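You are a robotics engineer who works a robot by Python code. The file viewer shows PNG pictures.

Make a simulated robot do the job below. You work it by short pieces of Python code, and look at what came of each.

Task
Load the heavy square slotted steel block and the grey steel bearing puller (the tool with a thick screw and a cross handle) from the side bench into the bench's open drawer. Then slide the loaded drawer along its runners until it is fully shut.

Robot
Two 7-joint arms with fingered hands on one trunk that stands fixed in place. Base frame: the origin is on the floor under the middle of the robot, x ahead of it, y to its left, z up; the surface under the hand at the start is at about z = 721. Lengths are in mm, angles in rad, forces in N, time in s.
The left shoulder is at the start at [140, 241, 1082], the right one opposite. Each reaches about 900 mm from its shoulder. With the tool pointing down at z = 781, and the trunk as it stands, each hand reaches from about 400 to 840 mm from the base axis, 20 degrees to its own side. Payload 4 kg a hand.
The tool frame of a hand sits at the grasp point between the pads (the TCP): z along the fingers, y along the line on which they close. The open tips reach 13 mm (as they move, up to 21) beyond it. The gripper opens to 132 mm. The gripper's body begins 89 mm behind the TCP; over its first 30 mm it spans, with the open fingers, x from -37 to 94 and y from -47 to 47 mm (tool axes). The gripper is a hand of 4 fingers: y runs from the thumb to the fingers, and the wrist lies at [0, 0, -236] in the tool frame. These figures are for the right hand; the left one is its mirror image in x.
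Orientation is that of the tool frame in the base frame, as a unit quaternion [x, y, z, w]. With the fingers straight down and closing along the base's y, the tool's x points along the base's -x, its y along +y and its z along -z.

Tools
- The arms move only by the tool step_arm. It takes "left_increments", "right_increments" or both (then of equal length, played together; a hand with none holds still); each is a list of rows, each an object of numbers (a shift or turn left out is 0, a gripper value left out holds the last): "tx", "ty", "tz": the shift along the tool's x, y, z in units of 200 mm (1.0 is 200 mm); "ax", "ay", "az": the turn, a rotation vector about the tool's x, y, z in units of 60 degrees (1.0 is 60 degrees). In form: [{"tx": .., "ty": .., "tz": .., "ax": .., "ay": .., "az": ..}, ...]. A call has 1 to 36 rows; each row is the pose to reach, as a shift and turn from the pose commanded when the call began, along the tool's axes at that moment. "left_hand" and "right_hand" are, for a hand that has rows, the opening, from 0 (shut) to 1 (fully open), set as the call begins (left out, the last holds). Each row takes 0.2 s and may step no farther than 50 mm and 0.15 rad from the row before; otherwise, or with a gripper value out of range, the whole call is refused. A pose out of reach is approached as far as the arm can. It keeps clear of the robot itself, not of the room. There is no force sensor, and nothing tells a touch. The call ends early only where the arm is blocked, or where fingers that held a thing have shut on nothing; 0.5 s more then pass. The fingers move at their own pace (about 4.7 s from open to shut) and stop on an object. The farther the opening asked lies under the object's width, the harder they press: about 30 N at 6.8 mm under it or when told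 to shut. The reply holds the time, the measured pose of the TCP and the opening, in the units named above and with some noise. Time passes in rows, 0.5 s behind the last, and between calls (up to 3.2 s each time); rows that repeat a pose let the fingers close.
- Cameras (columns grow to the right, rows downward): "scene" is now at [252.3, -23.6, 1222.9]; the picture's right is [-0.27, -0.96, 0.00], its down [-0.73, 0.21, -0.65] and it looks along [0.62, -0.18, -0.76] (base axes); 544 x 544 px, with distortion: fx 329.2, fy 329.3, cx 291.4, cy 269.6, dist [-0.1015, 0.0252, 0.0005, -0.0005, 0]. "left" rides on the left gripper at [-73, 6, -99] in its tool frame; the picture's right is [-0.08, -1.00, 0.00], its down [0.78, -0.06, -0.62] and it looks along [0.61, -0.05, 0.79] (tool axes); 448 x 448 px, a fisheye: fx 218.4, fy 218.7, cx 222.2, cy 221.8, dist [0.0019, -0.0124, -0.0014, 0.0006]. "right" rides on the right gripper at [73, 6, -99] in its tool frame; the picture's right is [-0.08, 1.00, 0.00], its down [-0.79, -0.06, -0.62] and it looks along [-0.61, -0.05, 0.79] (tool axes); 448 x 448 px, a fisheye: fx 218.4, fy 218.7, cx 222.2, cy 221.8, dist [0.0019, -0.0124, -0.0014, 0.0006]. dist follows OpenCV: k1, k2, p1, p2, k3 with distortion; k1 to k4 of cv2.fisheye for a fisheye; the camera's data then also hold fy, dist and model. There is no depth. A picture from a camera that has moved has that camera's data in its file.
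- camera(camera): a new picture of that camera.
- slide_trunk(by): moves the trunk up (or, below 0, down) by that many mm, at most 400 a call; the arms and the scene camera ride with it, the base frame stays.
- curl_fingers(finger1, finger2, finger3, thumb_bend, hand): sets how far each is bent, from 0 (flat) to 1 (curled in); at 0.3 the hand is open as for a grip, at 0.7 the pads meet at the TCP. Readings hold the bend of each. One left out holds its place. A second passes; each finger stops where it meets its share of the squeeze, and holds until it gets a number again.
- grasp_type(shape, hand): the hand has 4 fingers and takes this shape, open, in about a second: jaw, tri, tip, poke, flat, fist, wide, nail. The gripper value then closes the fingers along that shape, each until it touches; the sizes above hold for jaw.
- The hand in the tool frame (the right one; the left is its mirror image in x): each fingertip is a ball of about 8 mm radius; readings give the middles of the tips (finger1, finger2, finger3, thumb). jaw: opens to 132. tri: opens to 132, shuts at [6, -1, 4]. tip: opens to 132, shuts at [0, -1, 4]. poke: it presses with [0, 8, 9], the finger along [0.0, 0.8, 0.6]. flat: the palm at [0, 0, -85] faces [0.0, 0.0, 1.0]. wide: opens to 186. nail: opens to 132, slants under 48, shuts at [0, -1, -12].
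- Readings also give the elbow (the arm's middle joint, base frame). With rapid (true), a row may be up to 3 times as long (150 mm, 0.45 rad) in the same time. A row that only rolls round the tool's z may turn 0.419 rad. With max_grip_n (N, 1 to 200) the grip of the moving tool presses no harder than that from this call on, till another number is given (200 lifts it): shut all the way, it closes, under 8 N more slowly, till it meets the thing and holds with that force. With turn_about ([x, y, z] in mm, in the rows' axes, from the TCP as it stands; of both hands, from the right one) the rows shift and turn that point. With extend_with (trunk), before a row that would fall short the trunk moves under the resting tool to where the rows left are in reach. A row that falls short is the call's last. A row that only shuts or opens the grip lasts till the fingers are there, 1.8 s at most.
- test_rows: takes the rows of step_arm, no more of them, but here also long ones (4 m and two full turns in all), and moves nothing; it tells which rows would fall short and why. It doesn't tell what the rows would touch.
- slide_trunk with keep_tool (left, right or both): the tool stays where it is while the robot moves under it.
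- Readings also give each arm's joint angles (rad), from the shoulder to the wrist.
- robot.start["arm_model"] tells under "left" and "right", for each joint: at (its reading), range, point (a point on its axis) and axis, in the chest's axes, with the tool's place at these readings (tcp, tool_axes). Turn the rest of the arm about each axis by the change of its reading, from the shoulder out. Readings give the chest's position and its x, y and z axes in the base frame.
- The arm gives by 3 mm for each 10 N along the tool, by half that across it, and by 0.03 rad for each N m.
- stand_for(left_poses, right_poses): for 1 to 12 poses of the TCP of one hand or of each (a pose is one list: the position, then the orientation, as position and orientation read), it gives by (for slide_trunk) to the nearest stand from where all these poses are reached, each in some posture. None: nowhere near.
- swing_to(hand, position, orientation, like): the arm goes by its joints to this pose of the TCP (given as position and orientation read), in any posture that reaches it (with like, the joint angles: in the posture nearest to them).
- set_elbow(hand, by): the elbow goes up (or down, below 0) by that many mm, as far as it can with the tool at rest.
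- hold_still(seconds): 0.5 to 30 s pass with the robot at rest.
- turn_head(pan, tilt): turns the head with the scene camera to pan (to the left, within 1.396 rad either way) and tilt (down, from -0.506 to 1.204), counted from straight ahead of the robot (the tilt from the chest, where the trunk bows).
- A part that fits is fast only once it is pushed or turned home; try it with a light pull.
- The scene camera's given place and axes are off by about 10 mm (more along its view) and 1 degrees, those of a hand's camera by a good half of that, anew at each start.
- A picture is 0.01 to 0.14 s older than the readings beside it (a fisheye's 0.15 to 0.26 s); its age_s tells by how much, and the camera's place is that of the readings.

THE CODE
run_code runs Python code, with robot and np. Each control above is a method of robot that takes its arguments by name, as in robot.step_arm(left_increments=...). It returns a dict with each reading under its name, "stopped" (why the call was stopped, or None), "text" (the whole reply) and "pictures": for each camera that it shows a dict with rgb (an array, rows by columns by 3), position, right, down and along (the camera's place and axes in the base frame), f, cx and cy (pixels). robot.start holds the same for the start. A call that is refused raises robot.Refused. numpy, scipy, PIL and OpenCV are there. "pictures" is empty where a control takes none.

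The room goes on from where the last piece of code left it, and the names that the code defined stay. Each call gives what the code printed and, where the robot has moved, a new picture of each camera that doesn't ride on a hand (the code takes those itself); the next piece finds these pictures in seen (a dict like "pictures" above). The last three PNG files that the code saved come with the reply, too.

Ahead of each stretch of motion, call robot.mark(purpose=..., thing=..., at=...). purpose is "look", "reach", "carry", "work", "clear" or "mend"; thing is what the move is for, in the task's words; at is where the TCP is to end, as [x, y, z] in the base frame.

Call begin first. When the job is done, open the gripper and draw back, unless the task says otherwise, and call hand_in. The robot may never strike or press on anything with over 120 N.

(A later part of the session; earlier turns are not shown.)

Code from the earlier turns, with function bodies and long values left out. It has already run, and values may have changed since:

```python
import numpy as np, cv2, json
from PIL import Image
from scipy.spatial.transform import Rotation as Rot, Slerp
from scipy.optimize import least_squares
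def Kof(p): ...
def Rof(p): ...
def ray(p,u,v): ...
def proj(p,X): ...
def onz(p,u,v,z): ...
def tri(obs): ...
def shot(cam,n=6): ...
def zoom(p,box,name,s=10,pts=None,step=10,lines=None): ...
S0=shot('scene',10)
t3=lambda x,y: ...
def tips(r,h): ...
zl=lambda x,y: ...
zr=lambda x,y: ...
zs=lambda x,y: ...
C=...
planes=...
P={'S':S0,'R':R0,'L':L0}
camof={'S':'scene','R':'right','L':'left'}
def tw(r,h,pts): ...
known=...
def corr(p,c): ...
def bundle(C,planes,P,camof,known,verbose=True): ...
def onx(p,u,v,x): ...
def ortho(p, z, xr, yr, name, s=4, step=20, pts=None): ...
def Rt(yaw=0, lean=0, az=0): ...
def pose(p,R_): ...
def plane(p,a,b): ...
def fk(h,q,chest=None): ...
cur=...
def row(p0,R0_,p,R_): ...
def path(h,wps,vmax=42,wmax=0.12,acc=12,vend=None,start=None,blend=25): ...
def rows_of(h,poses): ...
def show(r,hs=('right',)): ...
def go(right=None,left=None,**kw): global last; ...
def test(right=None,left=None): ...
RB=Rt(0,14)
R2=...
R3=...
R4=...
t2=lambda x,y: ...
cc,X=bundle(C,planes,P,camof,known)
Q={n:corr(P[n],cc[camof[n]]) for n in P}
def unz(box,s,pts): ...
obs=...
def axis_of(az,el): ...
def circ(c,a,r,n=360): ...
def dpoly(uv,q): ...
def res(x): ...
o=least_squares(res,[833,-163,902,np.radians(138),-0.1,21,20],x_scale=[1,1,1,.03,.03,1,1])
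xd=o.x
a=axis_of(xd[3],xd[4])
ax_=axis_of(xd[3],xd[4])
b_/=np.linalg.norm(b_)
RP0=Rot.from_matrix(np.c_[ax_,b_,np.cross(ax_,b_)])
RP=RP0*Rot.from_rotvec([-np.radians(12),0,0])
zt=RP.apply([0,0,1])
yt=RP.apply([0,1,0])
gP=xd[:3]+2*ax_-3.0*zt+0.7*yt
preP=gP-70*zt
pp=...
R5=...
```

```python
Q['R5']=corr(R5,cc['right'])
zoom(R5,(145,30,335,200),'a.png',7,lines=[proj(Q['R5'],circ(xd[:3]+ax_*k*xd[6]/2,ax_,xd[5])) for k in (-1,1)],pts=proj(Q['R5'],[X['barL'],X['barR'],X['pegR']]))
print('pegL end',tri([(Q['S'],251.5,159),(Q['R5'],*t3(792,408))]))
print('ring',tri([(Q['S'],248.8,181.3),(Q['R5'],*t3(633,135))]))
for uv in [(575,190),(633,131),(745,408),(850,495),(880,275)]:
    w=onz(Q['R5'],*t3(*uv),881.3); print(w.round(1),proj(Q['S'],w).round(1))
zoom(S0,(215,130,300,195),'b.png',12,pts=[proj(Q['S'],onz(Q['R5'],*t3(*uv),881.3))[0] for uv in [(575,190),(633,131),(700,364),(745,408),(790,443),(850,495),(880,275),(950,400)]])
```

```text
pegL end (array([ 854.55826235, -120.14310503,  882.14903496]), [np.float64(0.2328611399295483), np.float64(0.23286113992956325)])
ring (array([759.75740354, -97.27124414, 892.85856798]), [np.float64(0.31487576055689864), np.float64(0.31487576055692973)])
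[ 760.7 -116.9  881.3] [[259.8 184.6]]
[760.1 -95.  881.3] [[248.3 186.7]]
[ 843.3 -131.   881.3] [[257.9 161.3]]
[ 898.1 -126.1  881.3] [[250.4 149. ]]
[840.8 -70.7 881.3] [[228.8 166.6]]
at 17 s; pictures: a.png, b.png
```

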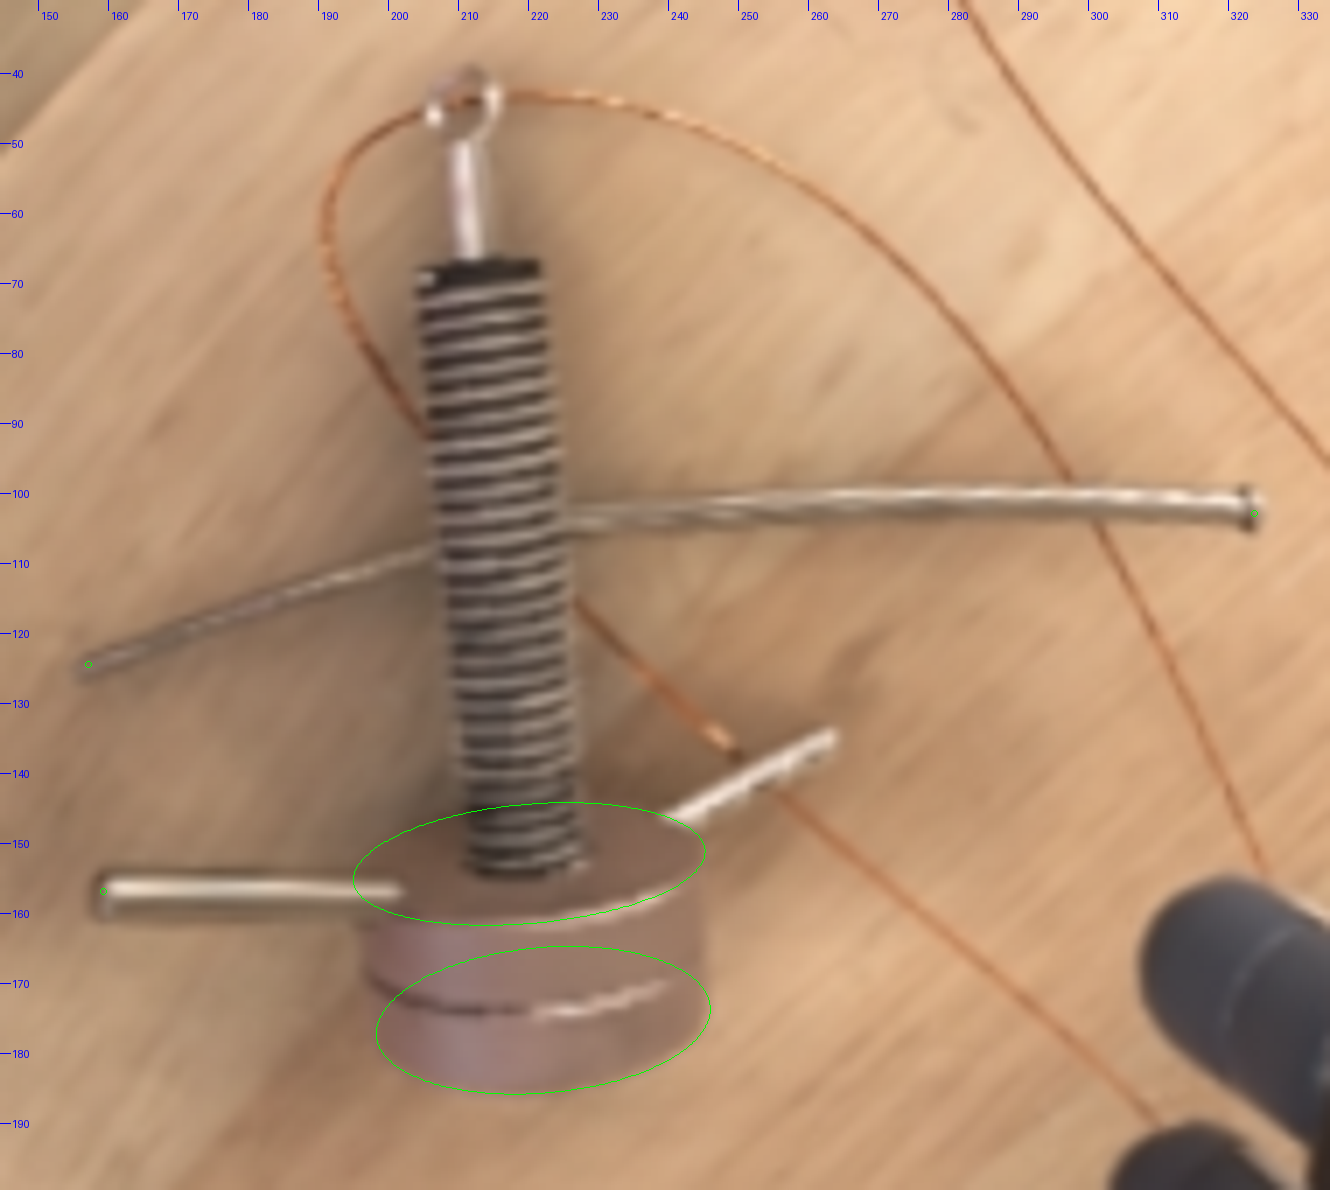

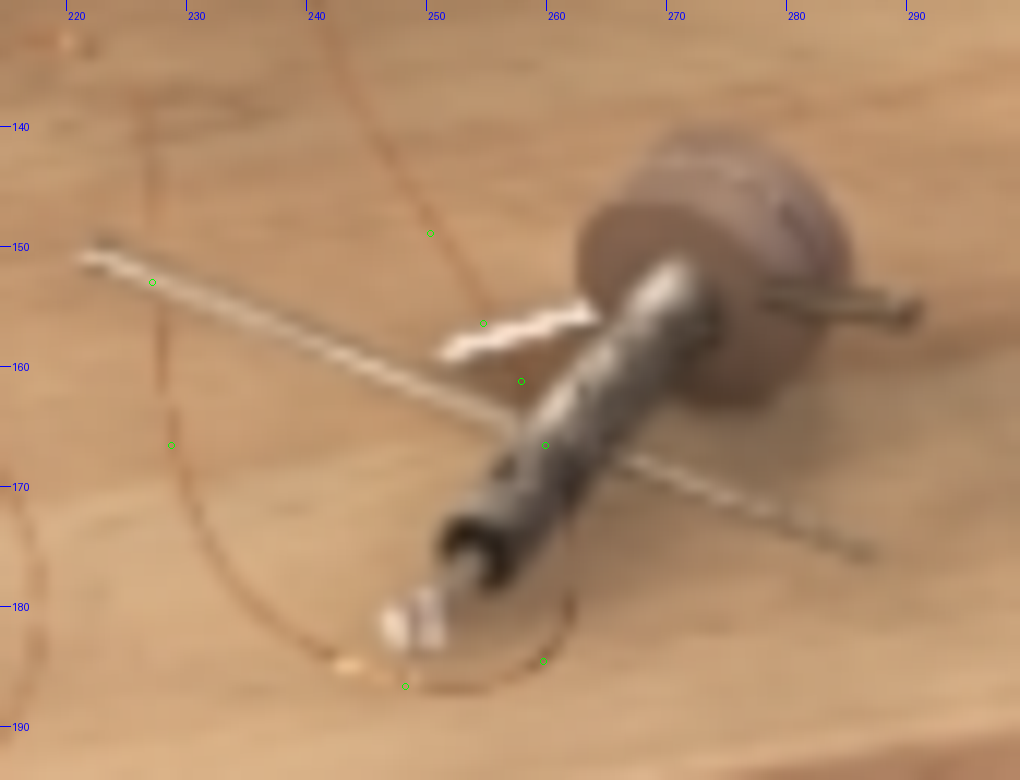

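```python
g=gP+np.array([0,-0.8,-0.3])-1.0*ax_
pp=path('right',[(g,RP)],vmax=20,acc=8,vend=4)
print(len(pp))
robot.mark(purpose='reach',thing='grey steel bearing puller',at=g.tolist())
r=go(right=pp,right_hand=0.5)
R6=shot('right',3)
if not r['stopped'] and np.linalg.norm(np.array(r['right_position'])-g)<4:
    r=go(right=[cur['right']],right_hand=0.0)
st7=r
R7=shot('right',4)
Image.fromarray(np.hstack([R6['rgb'],R7['rgb']])).resize((1792,896),Image.LANCZOS).save('a.png')
zoom(shot('scene',4),(205,90,335,200),'b.png',9)
```

```text
7
t 18.9 stopped None chest [119.7, 0.2, 1090.2]
right [830.8, -163.1, 907.6] err [-0.5 -0.7  2. ] [-0.001 -0.002  0.002] grip 66.9 [0.5, 0.5, 0.5, 0.49]
  q [2.173, 0.197, 1.061, 0.698, 2.046, 1.229, 2.707] elbow [475.2, -282.9, 1151.1]
  tips [[23.6, 40.1, 4.8], [0.2, 41.4, 6.4], [-23.0, 41.1, 5.5], [0.4, -42.9, 3.4]] [[839.8, -117.2, 908.1], [858.3, -131.5, 909.9], [875.0, -147.1, 913.9], [804.3, -194.7, 895.4]]
t 21.9 stopped None chest [119.8, 0.2, 1090.1]
right [830.8, -163.1, 907.1] err [-0.5 -0.7  1.5] [-0.001 -0.002  0.002] grip 25.0 [0.66, 0.57, 0.78, 0.6]
  q [2.173, 0.197, 1.061, 0.7, 2.044, 1.227, 2.709] elbow [474.1, -284.8, 1151.9]
  tips [[23.2, 13.7, 5.6], [0.0, 28.7, 4.4], [-23.0, -7.8, -2.2], [-0.5, -23.7, 2.3]] [[823.6, -137.2, 901.4], [849.9, -141.3, 908.8], [842.4, -184.3, 910.7], [816.8, -181.0, 900.0]]
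at 22 s; pictures: scene, a.png, b.png
```

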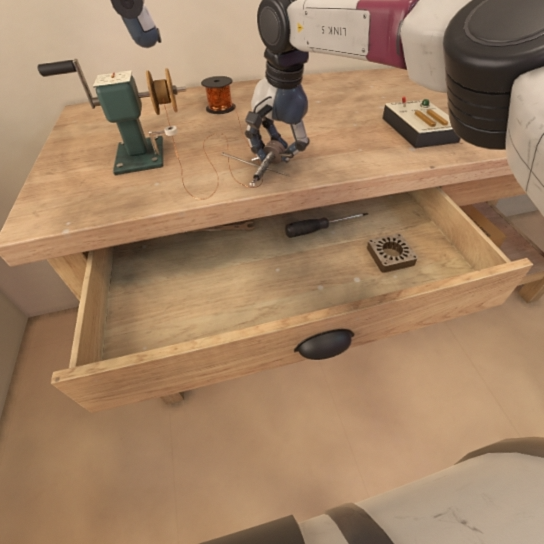

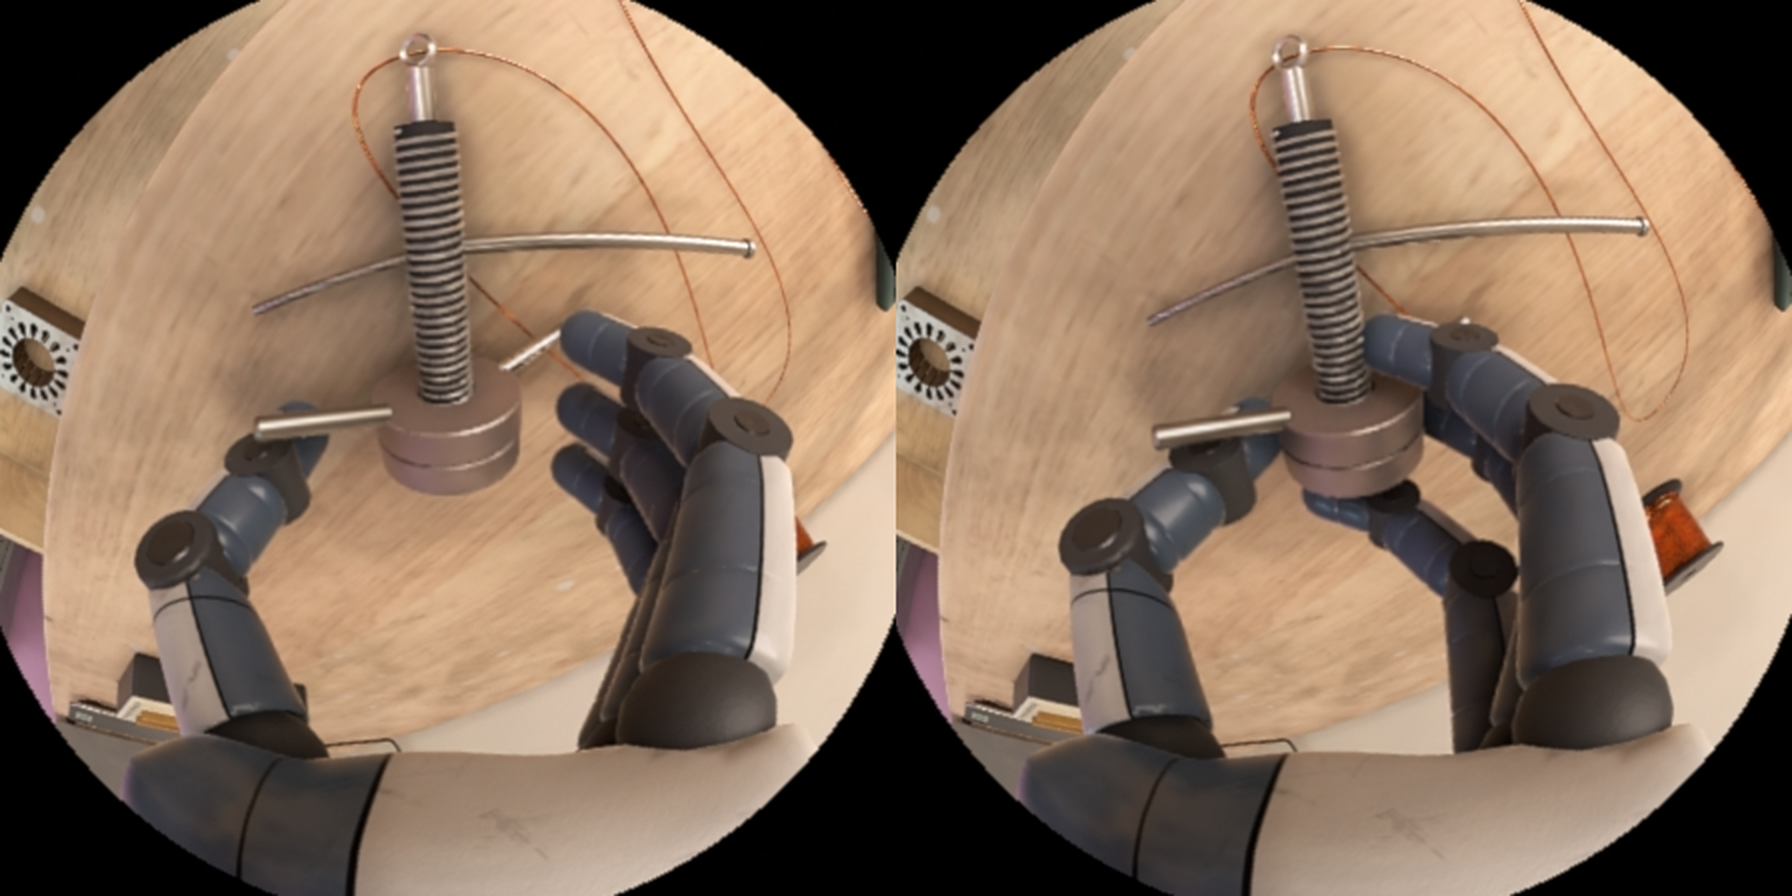

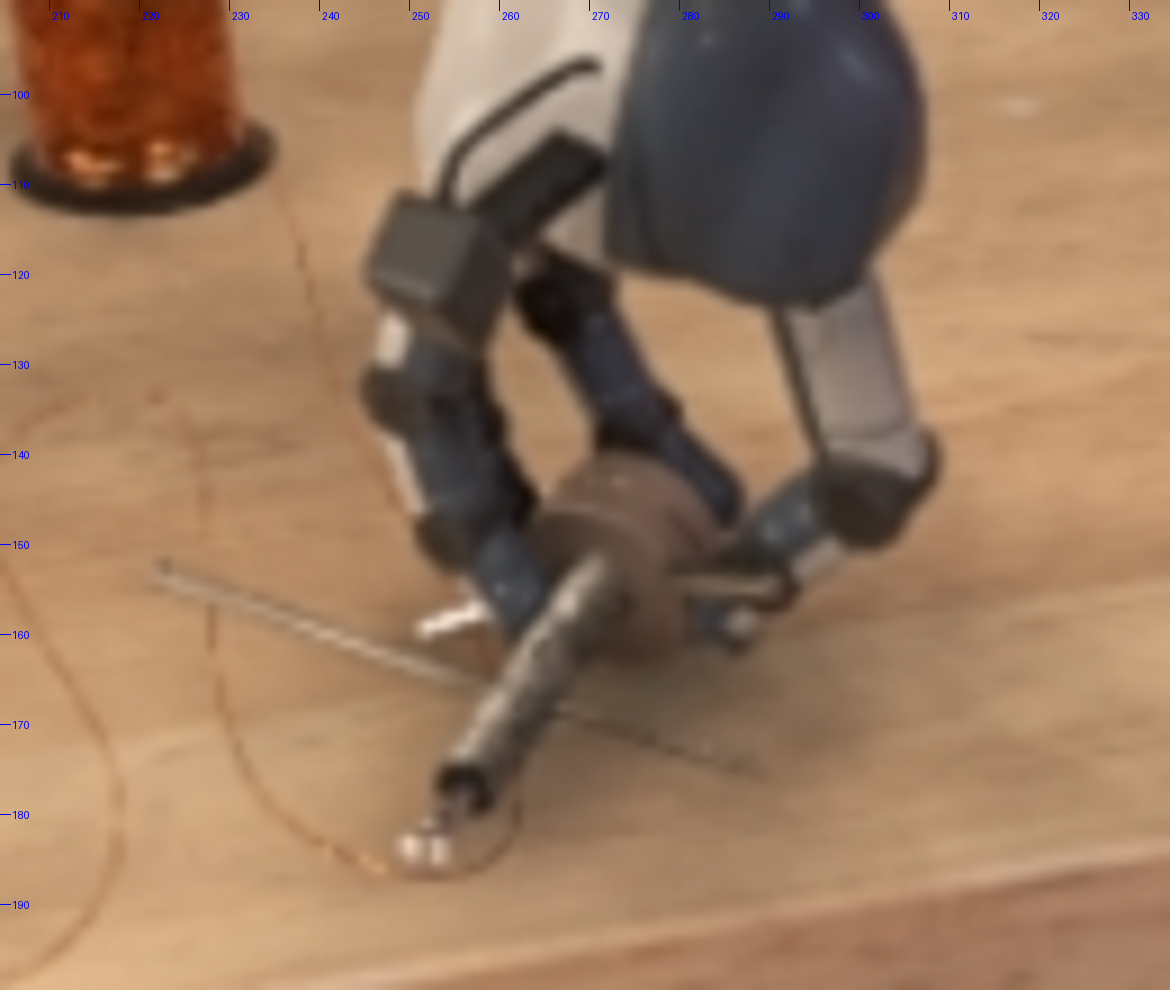

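```python
g=cur['right'][0].copy()
RD=Rot.from_euler('z',30,degrees=True)*RP
destP=np.array([655,-200,g[2]-158.3])
pp=path('right',[(g+[-3,0,26],RP),(g+[-24,-5,44],RP)],vmax=22,acc=6,vend=9,blend=12)
if test(right=pp+[(np.array([655,-200,950.]),RD),(destP,RD)]):
    robot.mark(purpose='carry',thing='grey steel bearing puller',at=destP.tolist())
    r=go(right=pp); st8=r
    R8=shot('right',4); S8=shot('scene',4)
    Image.fromarray(np.hstack([R7['rgb'],R8['rgb']])).resize((1792,896),Image.LANCZOS).save('a.png')
    zoom(S8,(205,90,335,200),'b.png',9)
```

```text
every row is in reach
right fingertips at the last pose, as now bent (base frame): [[636.0, -181.0, 743.0], [661.0, -171.0, 749.0], [676.0, -213.0, 751.0], [651.0, -223.0, 741.0]]
t 23.4 stopped None chest [120.0, 0.1, 1090.1]
right [807.9, -168.5, 948.2] err [ 0.6 -1.1 -1.4] [-0.001 -0.002  0.002] grip 24.9 [0.66, 0.57, 0.78, 0.6]
  q [2.288, 0.286, 1.056, 0.894, 2.039, 1.248, 2.794] elbow [455.8, -312.9, 1185.6]
  tips [[23.2, 13.7, 5.6], [0.0, 28.7, 4.4], [-23.0, -7.8, -2.2], [-0.5, -23.7, 2.3]] [[800.7, -142.6, 942.5], [827.0, -146.7, 949.9], [819.5, -189.7, 951.8], [793.9, -186.4, 941.1]]
at 23 s; pictures: scene, a.png, b.png
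```

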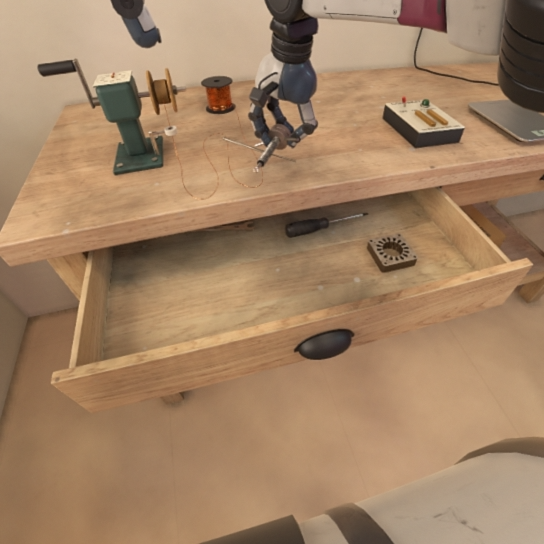

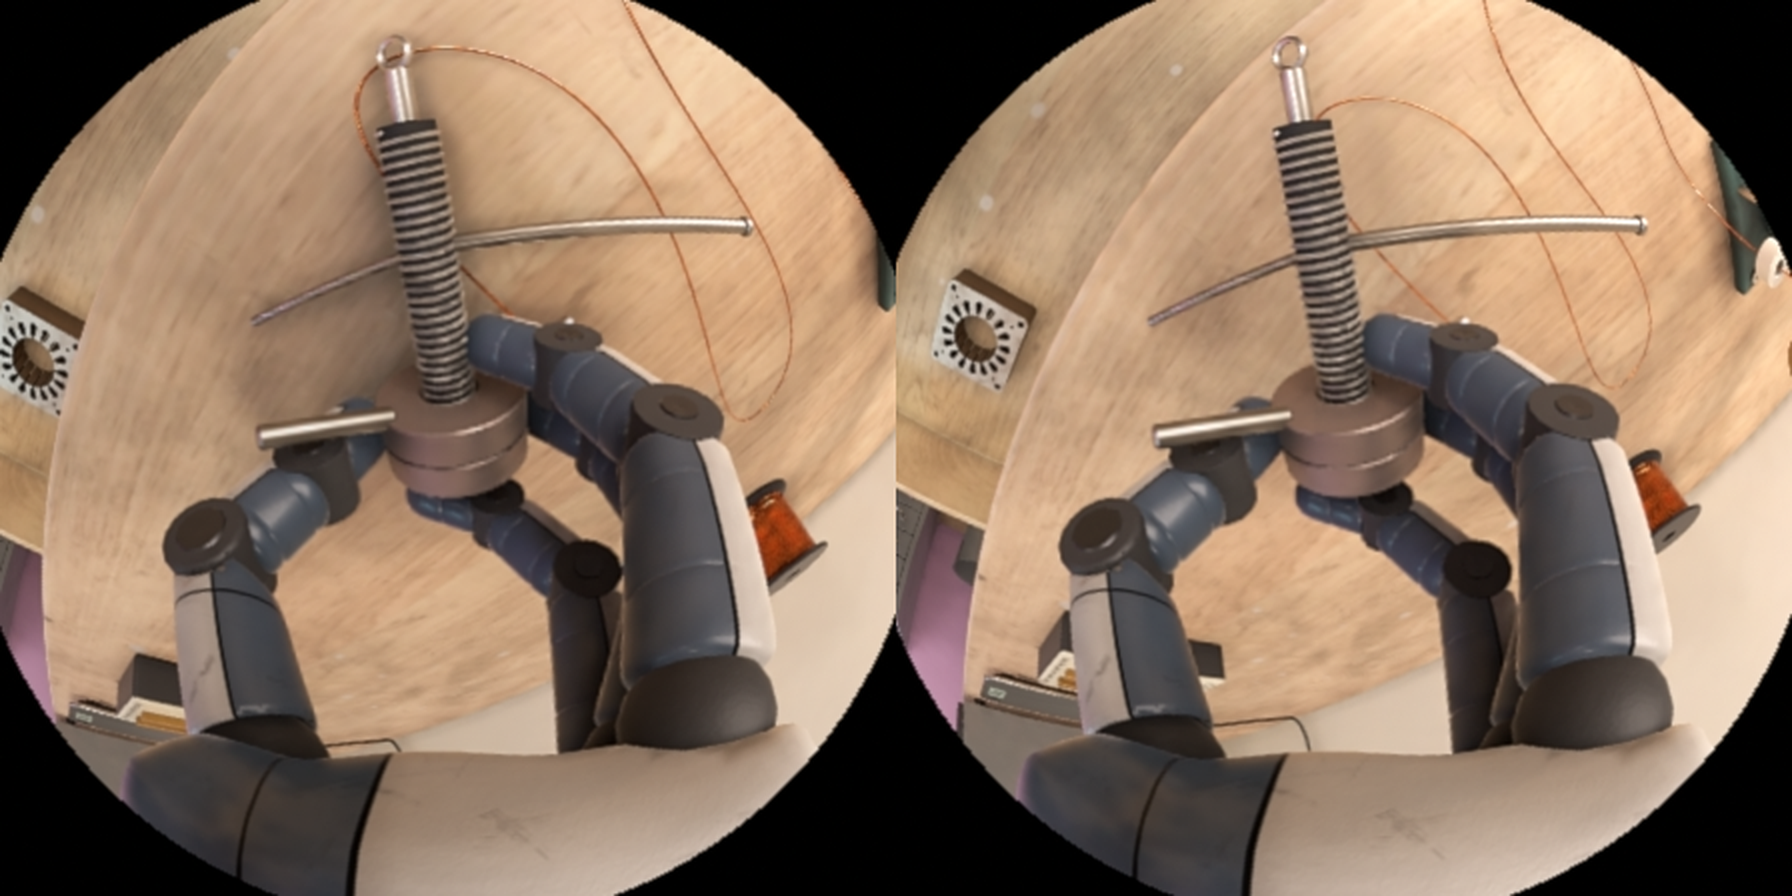

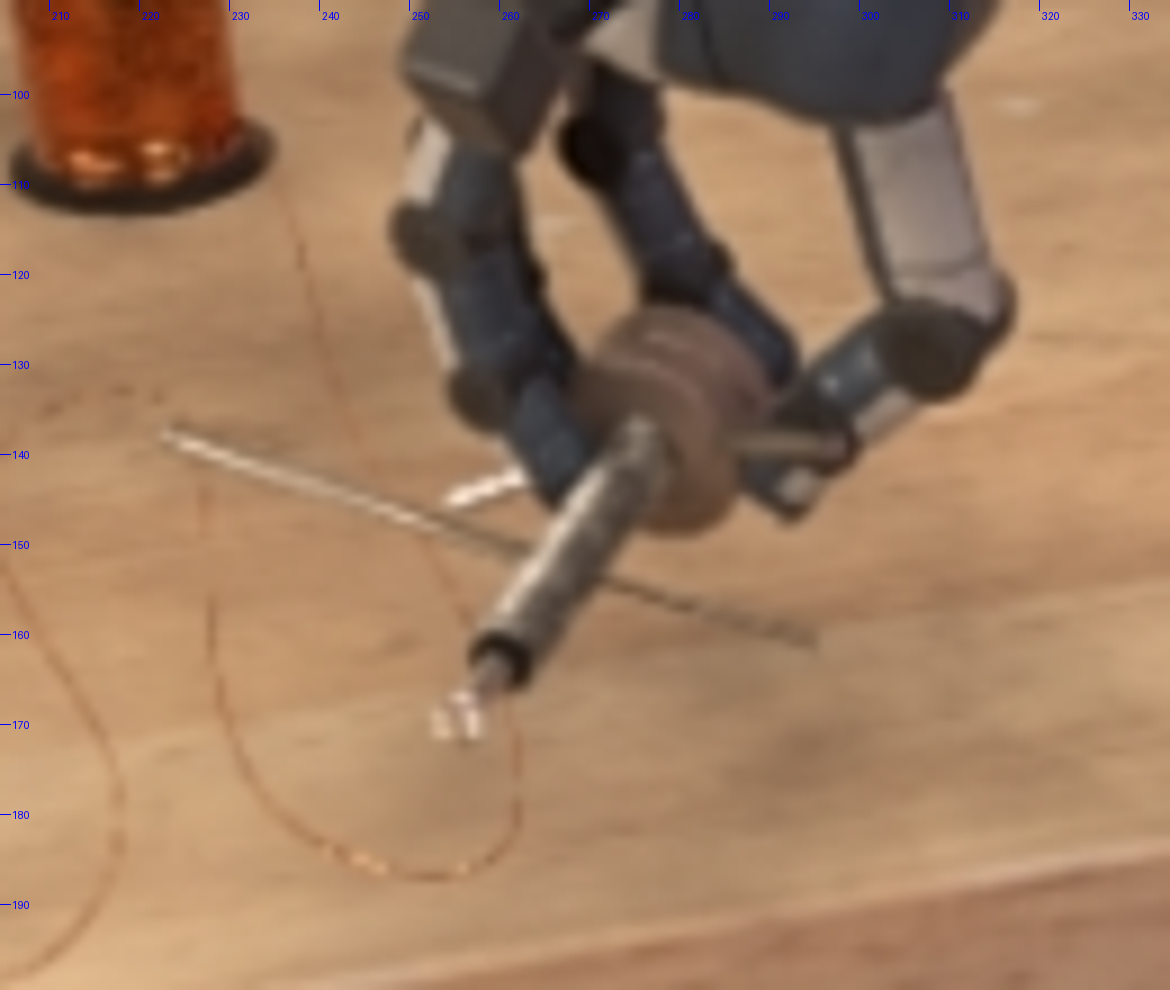

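```python
pp=path('right',[([655,-200,942],RD),(destP,RD)],vmax=36,acc=12,vend=4,blend=55)
print(len(pp),[p[0].round(0).tolist() for p in pp])
if test(right=pp):
    robot.mark(purpose='carry',thing='grey steel bearing puller',at=destP.tolist())
    r=go(right=pp); st9=r
    R9=shot('right',4); S9=shot('scene',6)
    Image.fromarray(np.hstack([R7['rgb'],R9['rgb']])).resize((1792,896),Image.LANCZOS).save('a.png')
    zoom(S9,(250,200,430,340),'b.png',7)
    zoom(S0,(420,150,544,230),'c.png',10)
```

```text
15 [[796.0, -170.0, 949.0], [773.0, -175.0, 948.0], [739.0, -182.0, 946.0], [705.0, -189.0, 944.0], [678.0, -195.0, 936.0], [662.0, -199.0, 917.0], [655.0, -200.0, 888.0], [655.0, -200.0, 857.0], [655.0, -200.0, 829.0], [655.0, -200.0, 806.0], [655.0, -200.0, 786.0], [655.0, -200.0, 771.0], [655.0, -200.0, 759.0], [655.0, -200.0, 751.0], [655.0, -200.0, 747.0]]
every row is in reach
right fingertips at the last pose, as now bent (base frame): [[636.0, -181.0, 743.0], [661.0, -171.0, 749.0], [676.0, -213.0, 751.0], [651.0, -223.0, 741.0]]
t 26.9 stopped None chest [119.6, 0.2, 1090.5]
right [655.0, -199.6, 747.6] err [0.  0.4 0.3] [ 0.006 -0.     0.003] grip 24.9 [0.67, 0.57, 0.78, 0.6]
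  q [2.152, 0.688, 0.923, 1.676, 1.686, 0.808, 2.674] elbow [417.3, -440.9, 1124.5]
  tips [[23.2, 13.7, 5.6], [0.0, 28.7, 4.4], [-23.0, -7.8, -2.2], [-0.5, -23.7, 2.3]] [[635.8, -180.7, 742.0], [660.6, -171.2, 749.4], [675.6, -212.1, 751.1], [651.8, -222.1, 740.4]]
at 27 s; pictures: scene, a.png, b.png, c.png
```

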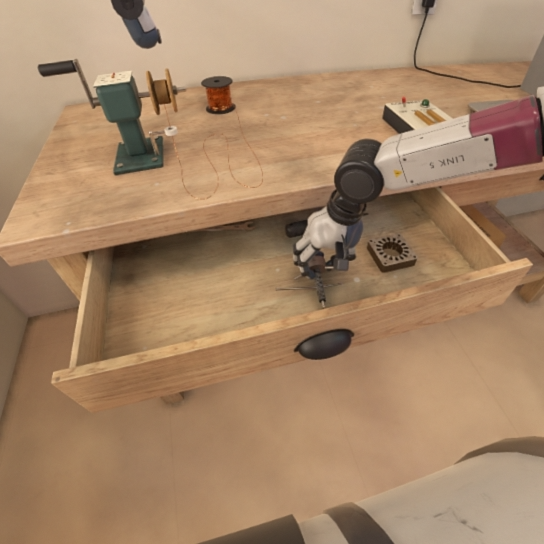

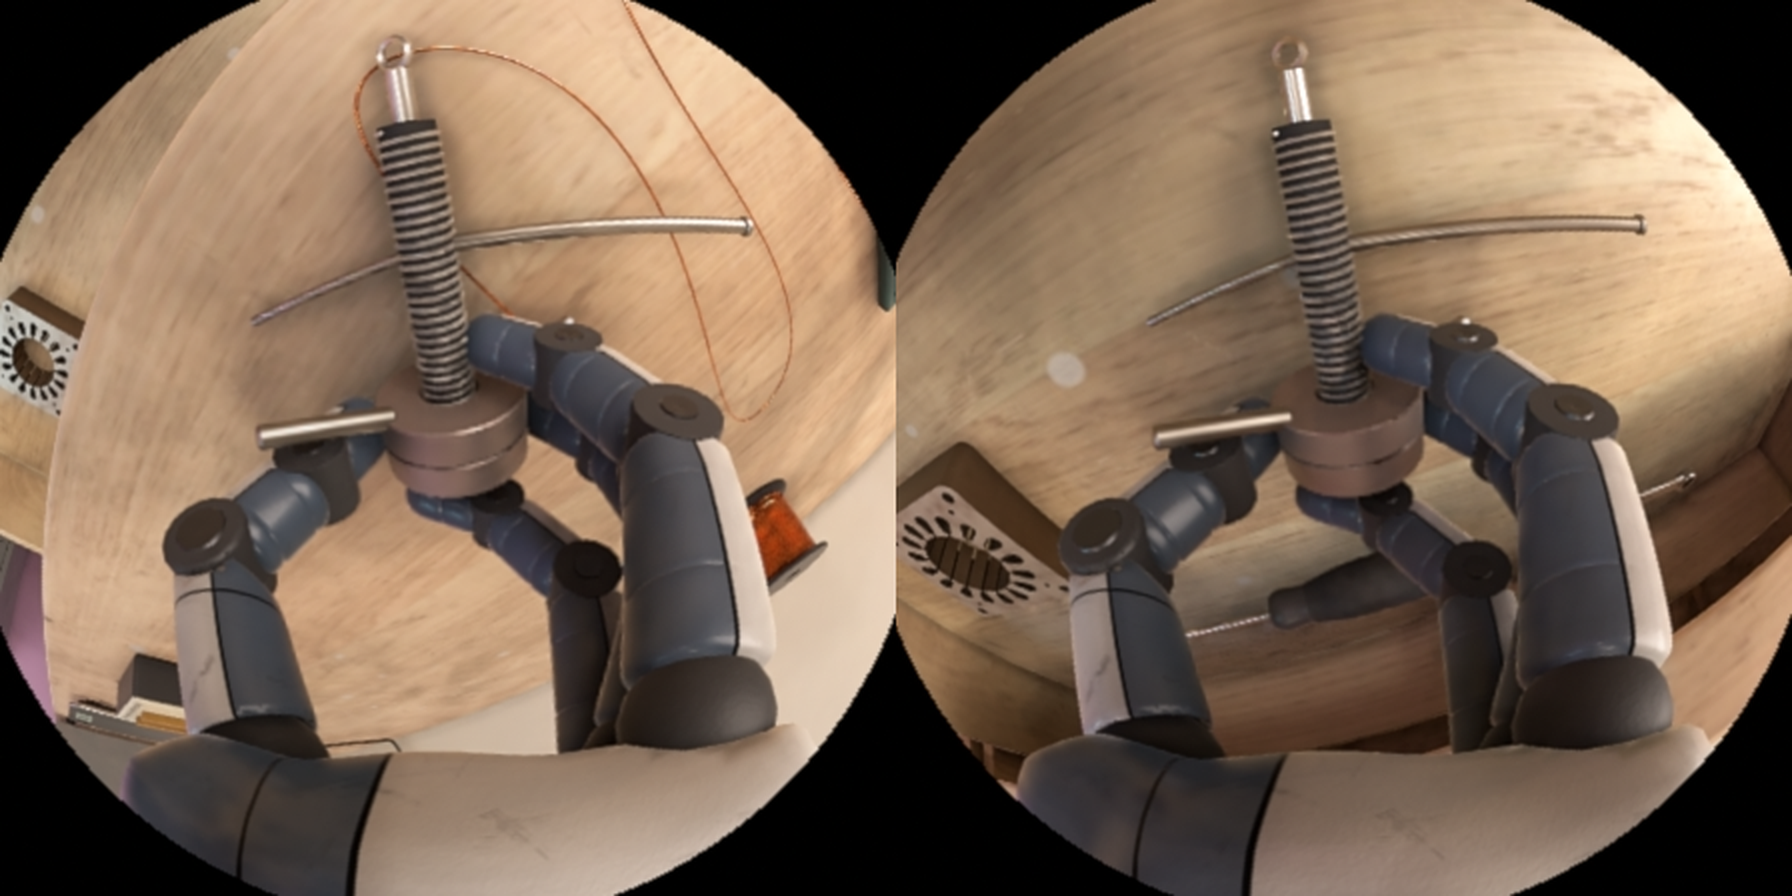

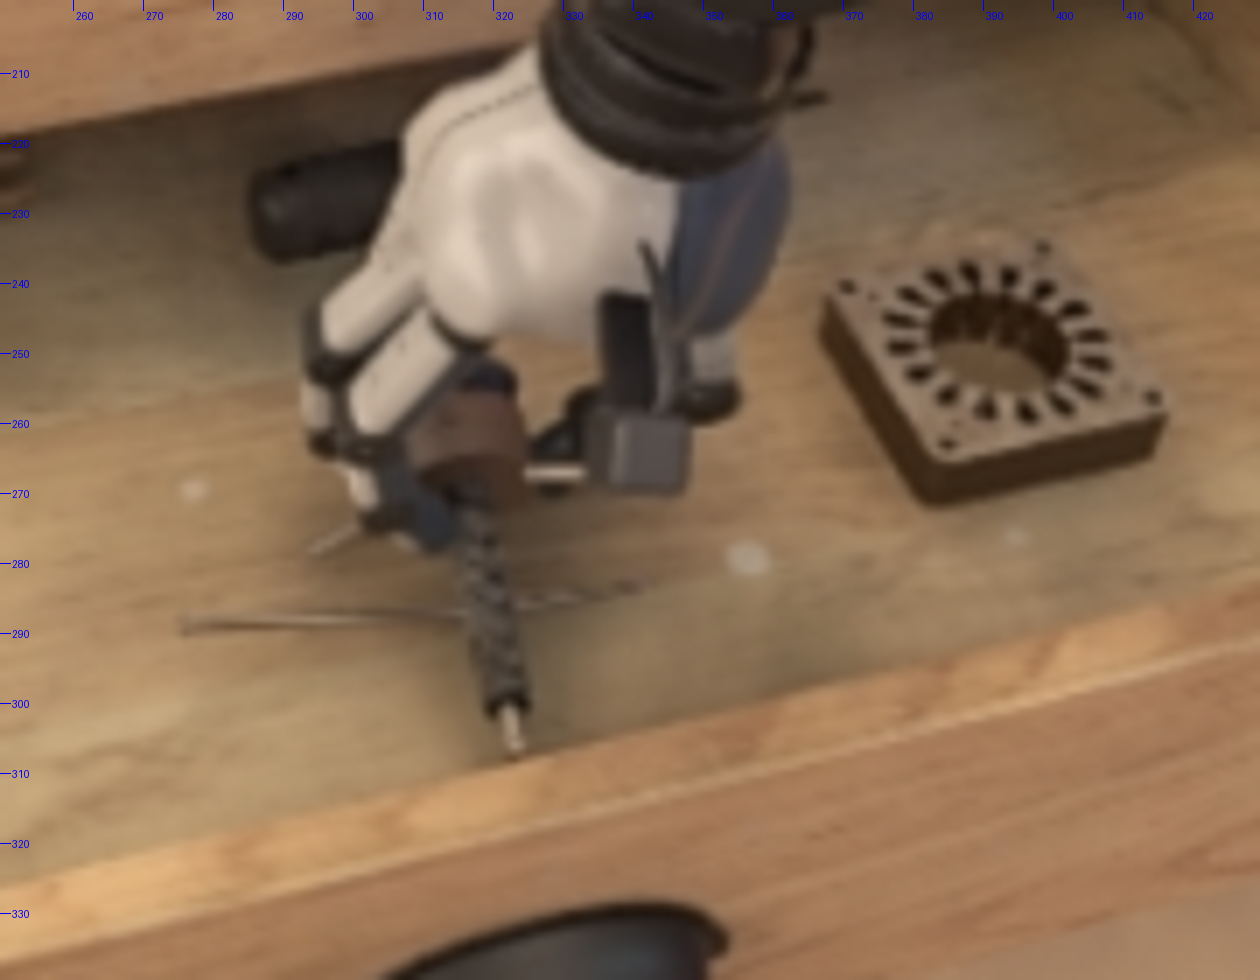

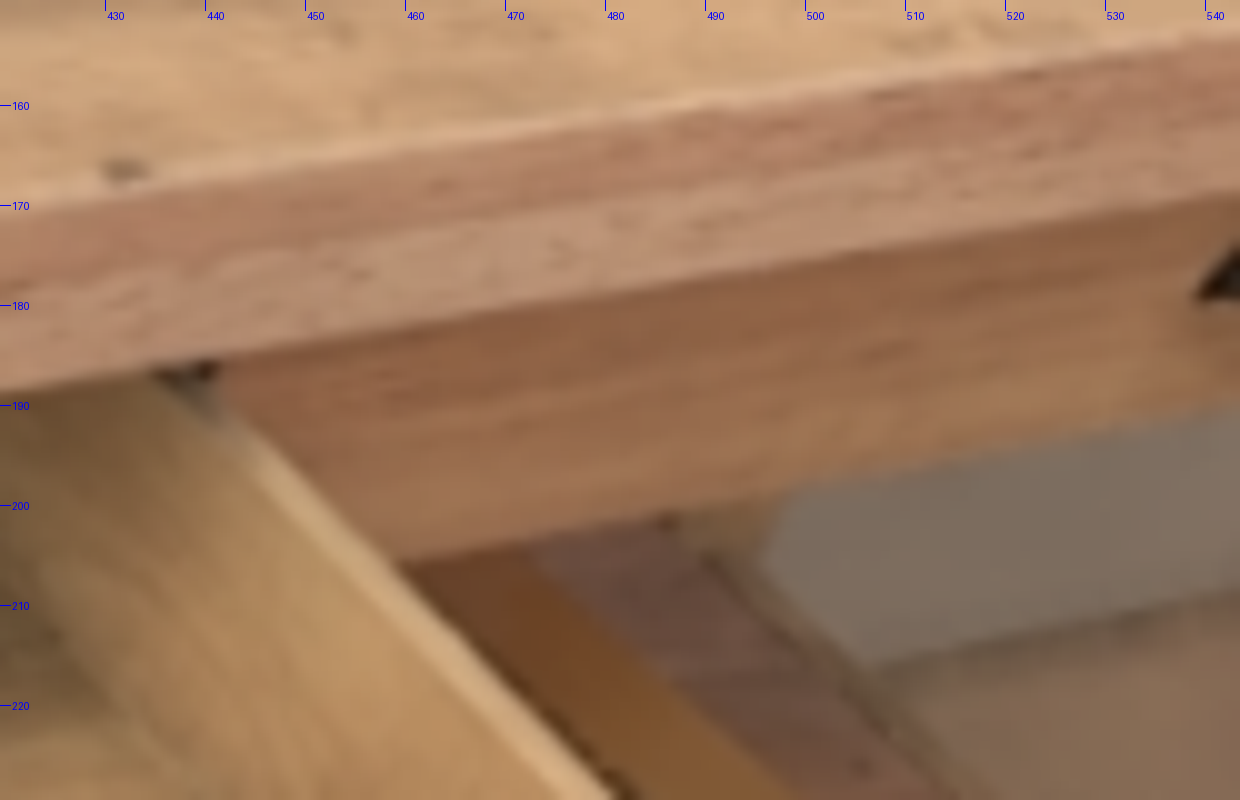

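```python
Sx=Q['S']
bl=onx(Sx,*zs(272,728),485.0); br=onx(Sx,*zs(1508,402),482.2); print(bl,br)
for uv in [(460,205.8),(500,197.9),(540,190.6)]: print(onz(Sx,*uv,br[2]).round(1),onz(Sx,*uv,711).round(1))
print('gap',tri([(Sx,440.5,186.3),(Q['R'],*zr(217,737))]))
print('R4 neighbour edge',[onx(Q['R4'],*t2(u-896,v),750).round(1) for u,v in [(1040,668),(1038,703)]])
def RL(lean,yaw=-90): return Rt(yaw,lean,0)
tipT=np.array([0,74,5.])
def Ltip(p,R_): return (np.array(p,float)-R_.apply(tipT),R_)
wl=[([440,40,1010],RL(0,-45)),Ltip([452,-25,850],RL(4,-88)),Ltip([455,-50,778],RL(28)),Ltip([458,-52,766],RL(50))]
pl=path('left',wl,vmax=45,wmax=0.135,acc=12,vend=12,blend=50)
print(len(pl))
for p_,R_ in pl:
    w=p_+R_.apply([0,0,-236]); print(p_.round(0),(p_+R_.apply(tipT)).round(0),w.round(0),round(np.hypot(w[0]-121,w[2]-1087)))
push=[Ltip([x,-52,766],RL(50)) for x in (500,550,600,650,700,755)]
test(left=pl+push)
```

```text
[485.         234.66739654 711.97104292] [ 482.2        -541.2024475   707.78603237]
[ 780.5 -649.4  707.8] [ 777.3 -645.6  711. ]
[ 781.9 -786.9  707.8] [ 778.6 -782.2  711. ]
[ 781.1 -936.9  707.8] [ 777.8 -931.3  711. ]
gap (array([ 743.81074683, -530.5324253 ,  809.29576997]), [np.float64(6.424611218088524), np.float64(6.424611218088803)])
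R4 neighbour edge [array([ 750. , -534.7,  804.8]), array([ 750. , -532.9,  824.1])]
21
[ 522.   69. 1178.] [ 525.  143. 1173.] [ 522.   69. 1414.] 517
[ 515.   67. 1162.] [ 522.  140. 1157.] [ 515.   67. 1398.] 502
[ 503.   63. 1139.] [ 519.  135. 1134.] [ 503.   63. 1375.] 479
[ 489.   58. 1111.] [ 514.  128. 1106.] [ 489.   58. 1347.] 451
[ 475.   53. 1082.] [ 508.  119. 1077.] [ 475.   53. 1318.] 423
[ 461.   48. 1053.] [ 502.  109. 1048.] [ 461.   48. 1289.] 396
[ 447.   42. 1025.] [ 496.   97. 1020.] [ 447.   42. 1261.] 369
[435.  34. 996.] [491.  82. 992.] [ 433.   33. 1232.] 345
[424.  23. 969.] [486.  64. 965.] [ 420.   21. 1205.] 321
[413.  11. 942.] [480.  44. 939.] [ 406.   10. 1177.] 299
[403.  -0. 914.] [473.  24. 912.] [ 393.   -2. 1150.] 279
[392. -12. 887.] [465.   3. 886.] [ 380.  -13. 1123.] 261
[384. -23. 859.] [458. -15. 860.] [ 364.  -23. 1094.] 243
[381. -32. 829.] [455. -29. 836.] [ 343.  -32. 1062.] 223
[383. -39. 798.] [455. -38. 814.] [ 317.  -39. 1025.] 206
[386. -45. 769.] [456. -45. 793.] [292. -46. 985.] 199
[390. -49. 746.] [456. -49. 780.] [269. -49. 949.] 203
[396. -51. 731.] [458. -51. 773.] [250. -51. 917.] 214
[401. -51. 722.] [458. -51. 770.] [237. -51. 891.] 227
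[405. -52. 716.] [458. -52. 767.] [229. -52. 873.] 239
[407. -52. 713.] [458. -52. 766.] [226. -52. 864.] 246
left hand would fall short: row 19 (row 19: the arm would meet the robot's body; short by 5.0 mm and 0.052 rad; another posture of the arm reaches the last pose; with extend_with the robot looks for a place from which the rows are in reach)
left fingertips at the last pose, as now bent (base frame): [[755.0, -75.0, 766.0], [755.0, -52.0, 766.0], [755.0, -29.0, 766.0], [658.0, -52.0, 652.0]]
at 27 s; pictures: scene
```

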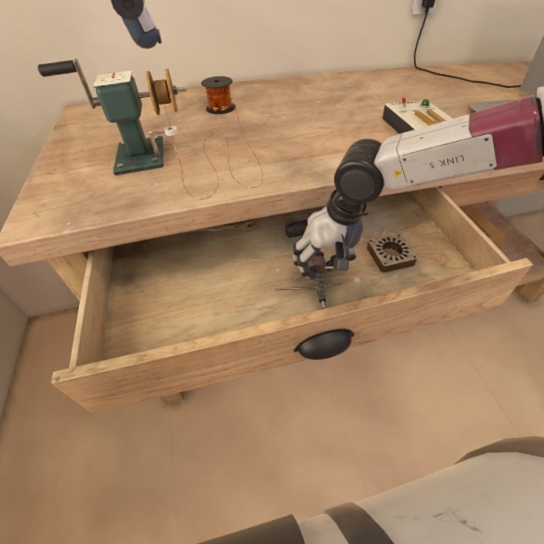

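```python
def plan(lean0,y,dx=0,z=766):
    wl=[([440+dx,45,1010],RL(0,-45)),Ltip([455+dx,y+20,850],RL(3,-88)),Ltip([462+dx,y,z],RL(lean0))]
    return path('left',wl,vmax=45,wmax=0.135,acc=12,vend=12,blend=50)
for lean0,y in ((30,-50),(35,-50),(35,-30),(25,-50)):
  for dx in (0,-15,-30):
    pl=plan(lean0,y,dx)
    push=[Ltip([x,y,766],RL(min(50,lean0+(x-462)/8))) for x in (500,550,600,650,700,765)]
    t=robot.test_rows(left_increments=rows_of('left',pl+push))['text']
    print(lean0,y,dx,len(pl),t.split('\n')[0][:150])
```

```text
30 -50 0 18 every row is in reach
30 -50 -15 18 every row is in reach
30 -50 -30 18 every row is in reach
35 -50 0 19 every row is in reach
35 -50 -15 19 every row is in reach
35 -50 -30 19 left hand would fall short: row 19 (row 19: the arm would meet the robot's body; short by 7.0 mm and 0.035 rad; another posture of the arm reaches the
35 -30 0 19 every row is in reach
35 -30 -15 19 every row is in reach
35 -30 -30 19 every row is in reach
25 -50 0 18 every row is in reach
25 -50 -15 18 every row is in reach
25 -50 -30 18 every row is in reach
at 27 s; pictures: scene
```

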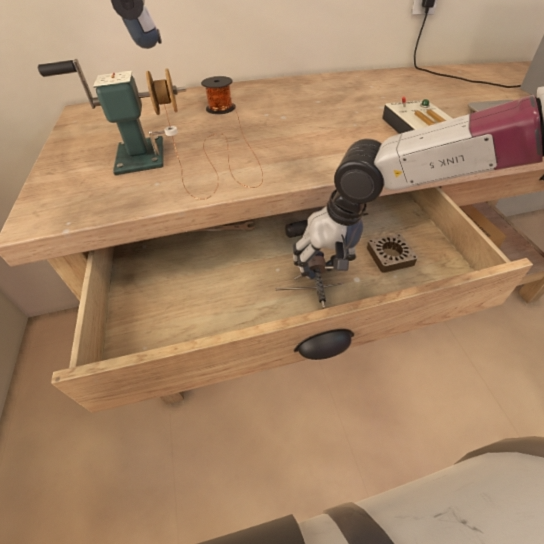

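```python
p0=cur['right'][0].copy(); zt=RD.apply([0,0,1])
park=np.array([600,-320,1010.])
pp=[cur['right']]+path('right',[(p0-95*zt,RD),(park,RD)],vmax=44,acc=9,vend=14,blend=35)
print(len(pp))
if test(right=pp):
    robot.mark(purpose='clear',thing='grey steel bearing puller',at=park.tolist())
    r=go(right=pp[:1],right_hand=0.55)
    ft=np.array(r['right_fingertips'])
    if ft[0,1]>35 and ft[1,1]>38 and ft[3,1]<-38:
        r=go(right=pp[1:])
    R10=shot('right',4); S10=shot('scene',6)
    Image.fromarray(R10['rgb']).resize((1120,1120),Image.LANCZOS).save('a.png')
    zoom(S10,(250,200,430,340),'b.png',7)
```

```text
11
every row is in reach
right fingertips at the last pose, as now bent (base frame): [[581.0, -301.0, 1005.0], [606.0, -291.0, 1011.0], [620.0, -333.0, 1014.0], [596.0, -343.0, 1003.0]]
t 28.3 stopped None chest [119.4, 0.2, 1090.6]
right [654.9, -199.5, 747.4] err [-0.1  0.5  0.1] [ 0.006 -0.     0.003] grip 72.3 [0.48, 0.47, 0.49, 0.48]
  q [2.152, 0.688, 0.923, 1.676, 1.688, 0.808, 2.67] elbow [417.3, -440.9, 1124.5]
  tips [[22.8, 45.2, 5.4], [-0.1, 45.9, 5.0], [-23.1, 43.6, 5.0], [0.3, -45.4, 3.0]] [[641.4, -150.4, 748.7], [663.7, -154.4, 752.3], [685.6, -161.3, 754.8], [647.4, -242.6, 734.8]]
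t 30.8 stopped None chest [120.0, 0.1, 1090.0]
right [600.3, -318.7, 1011.4] err [0.3 1.3 1.4] [ 0.002 -0.002  0.001] grip 72.2 [0.48, 0.48, 0.48, 0.48]
  q [2.677, 1.054, 1.054, 1.773, 1.983, 1.408, 2.402] elbow [289.5, -527.1, 1204.2]
  tips [[22.8, 45.2, 5.4], [0.0, 44.8, 5.1], [-24.1, 44.3, 5.1], [0.3, -45.4, 3.0]] [[586.9, -269.6, 1012.5], [608.9, -274.7, 1015.8], [632.2, -280.0, 1018.9], [592.7, -361.8, 999.0]]
at 31 s; pictures: scene, a.png, b.png
```

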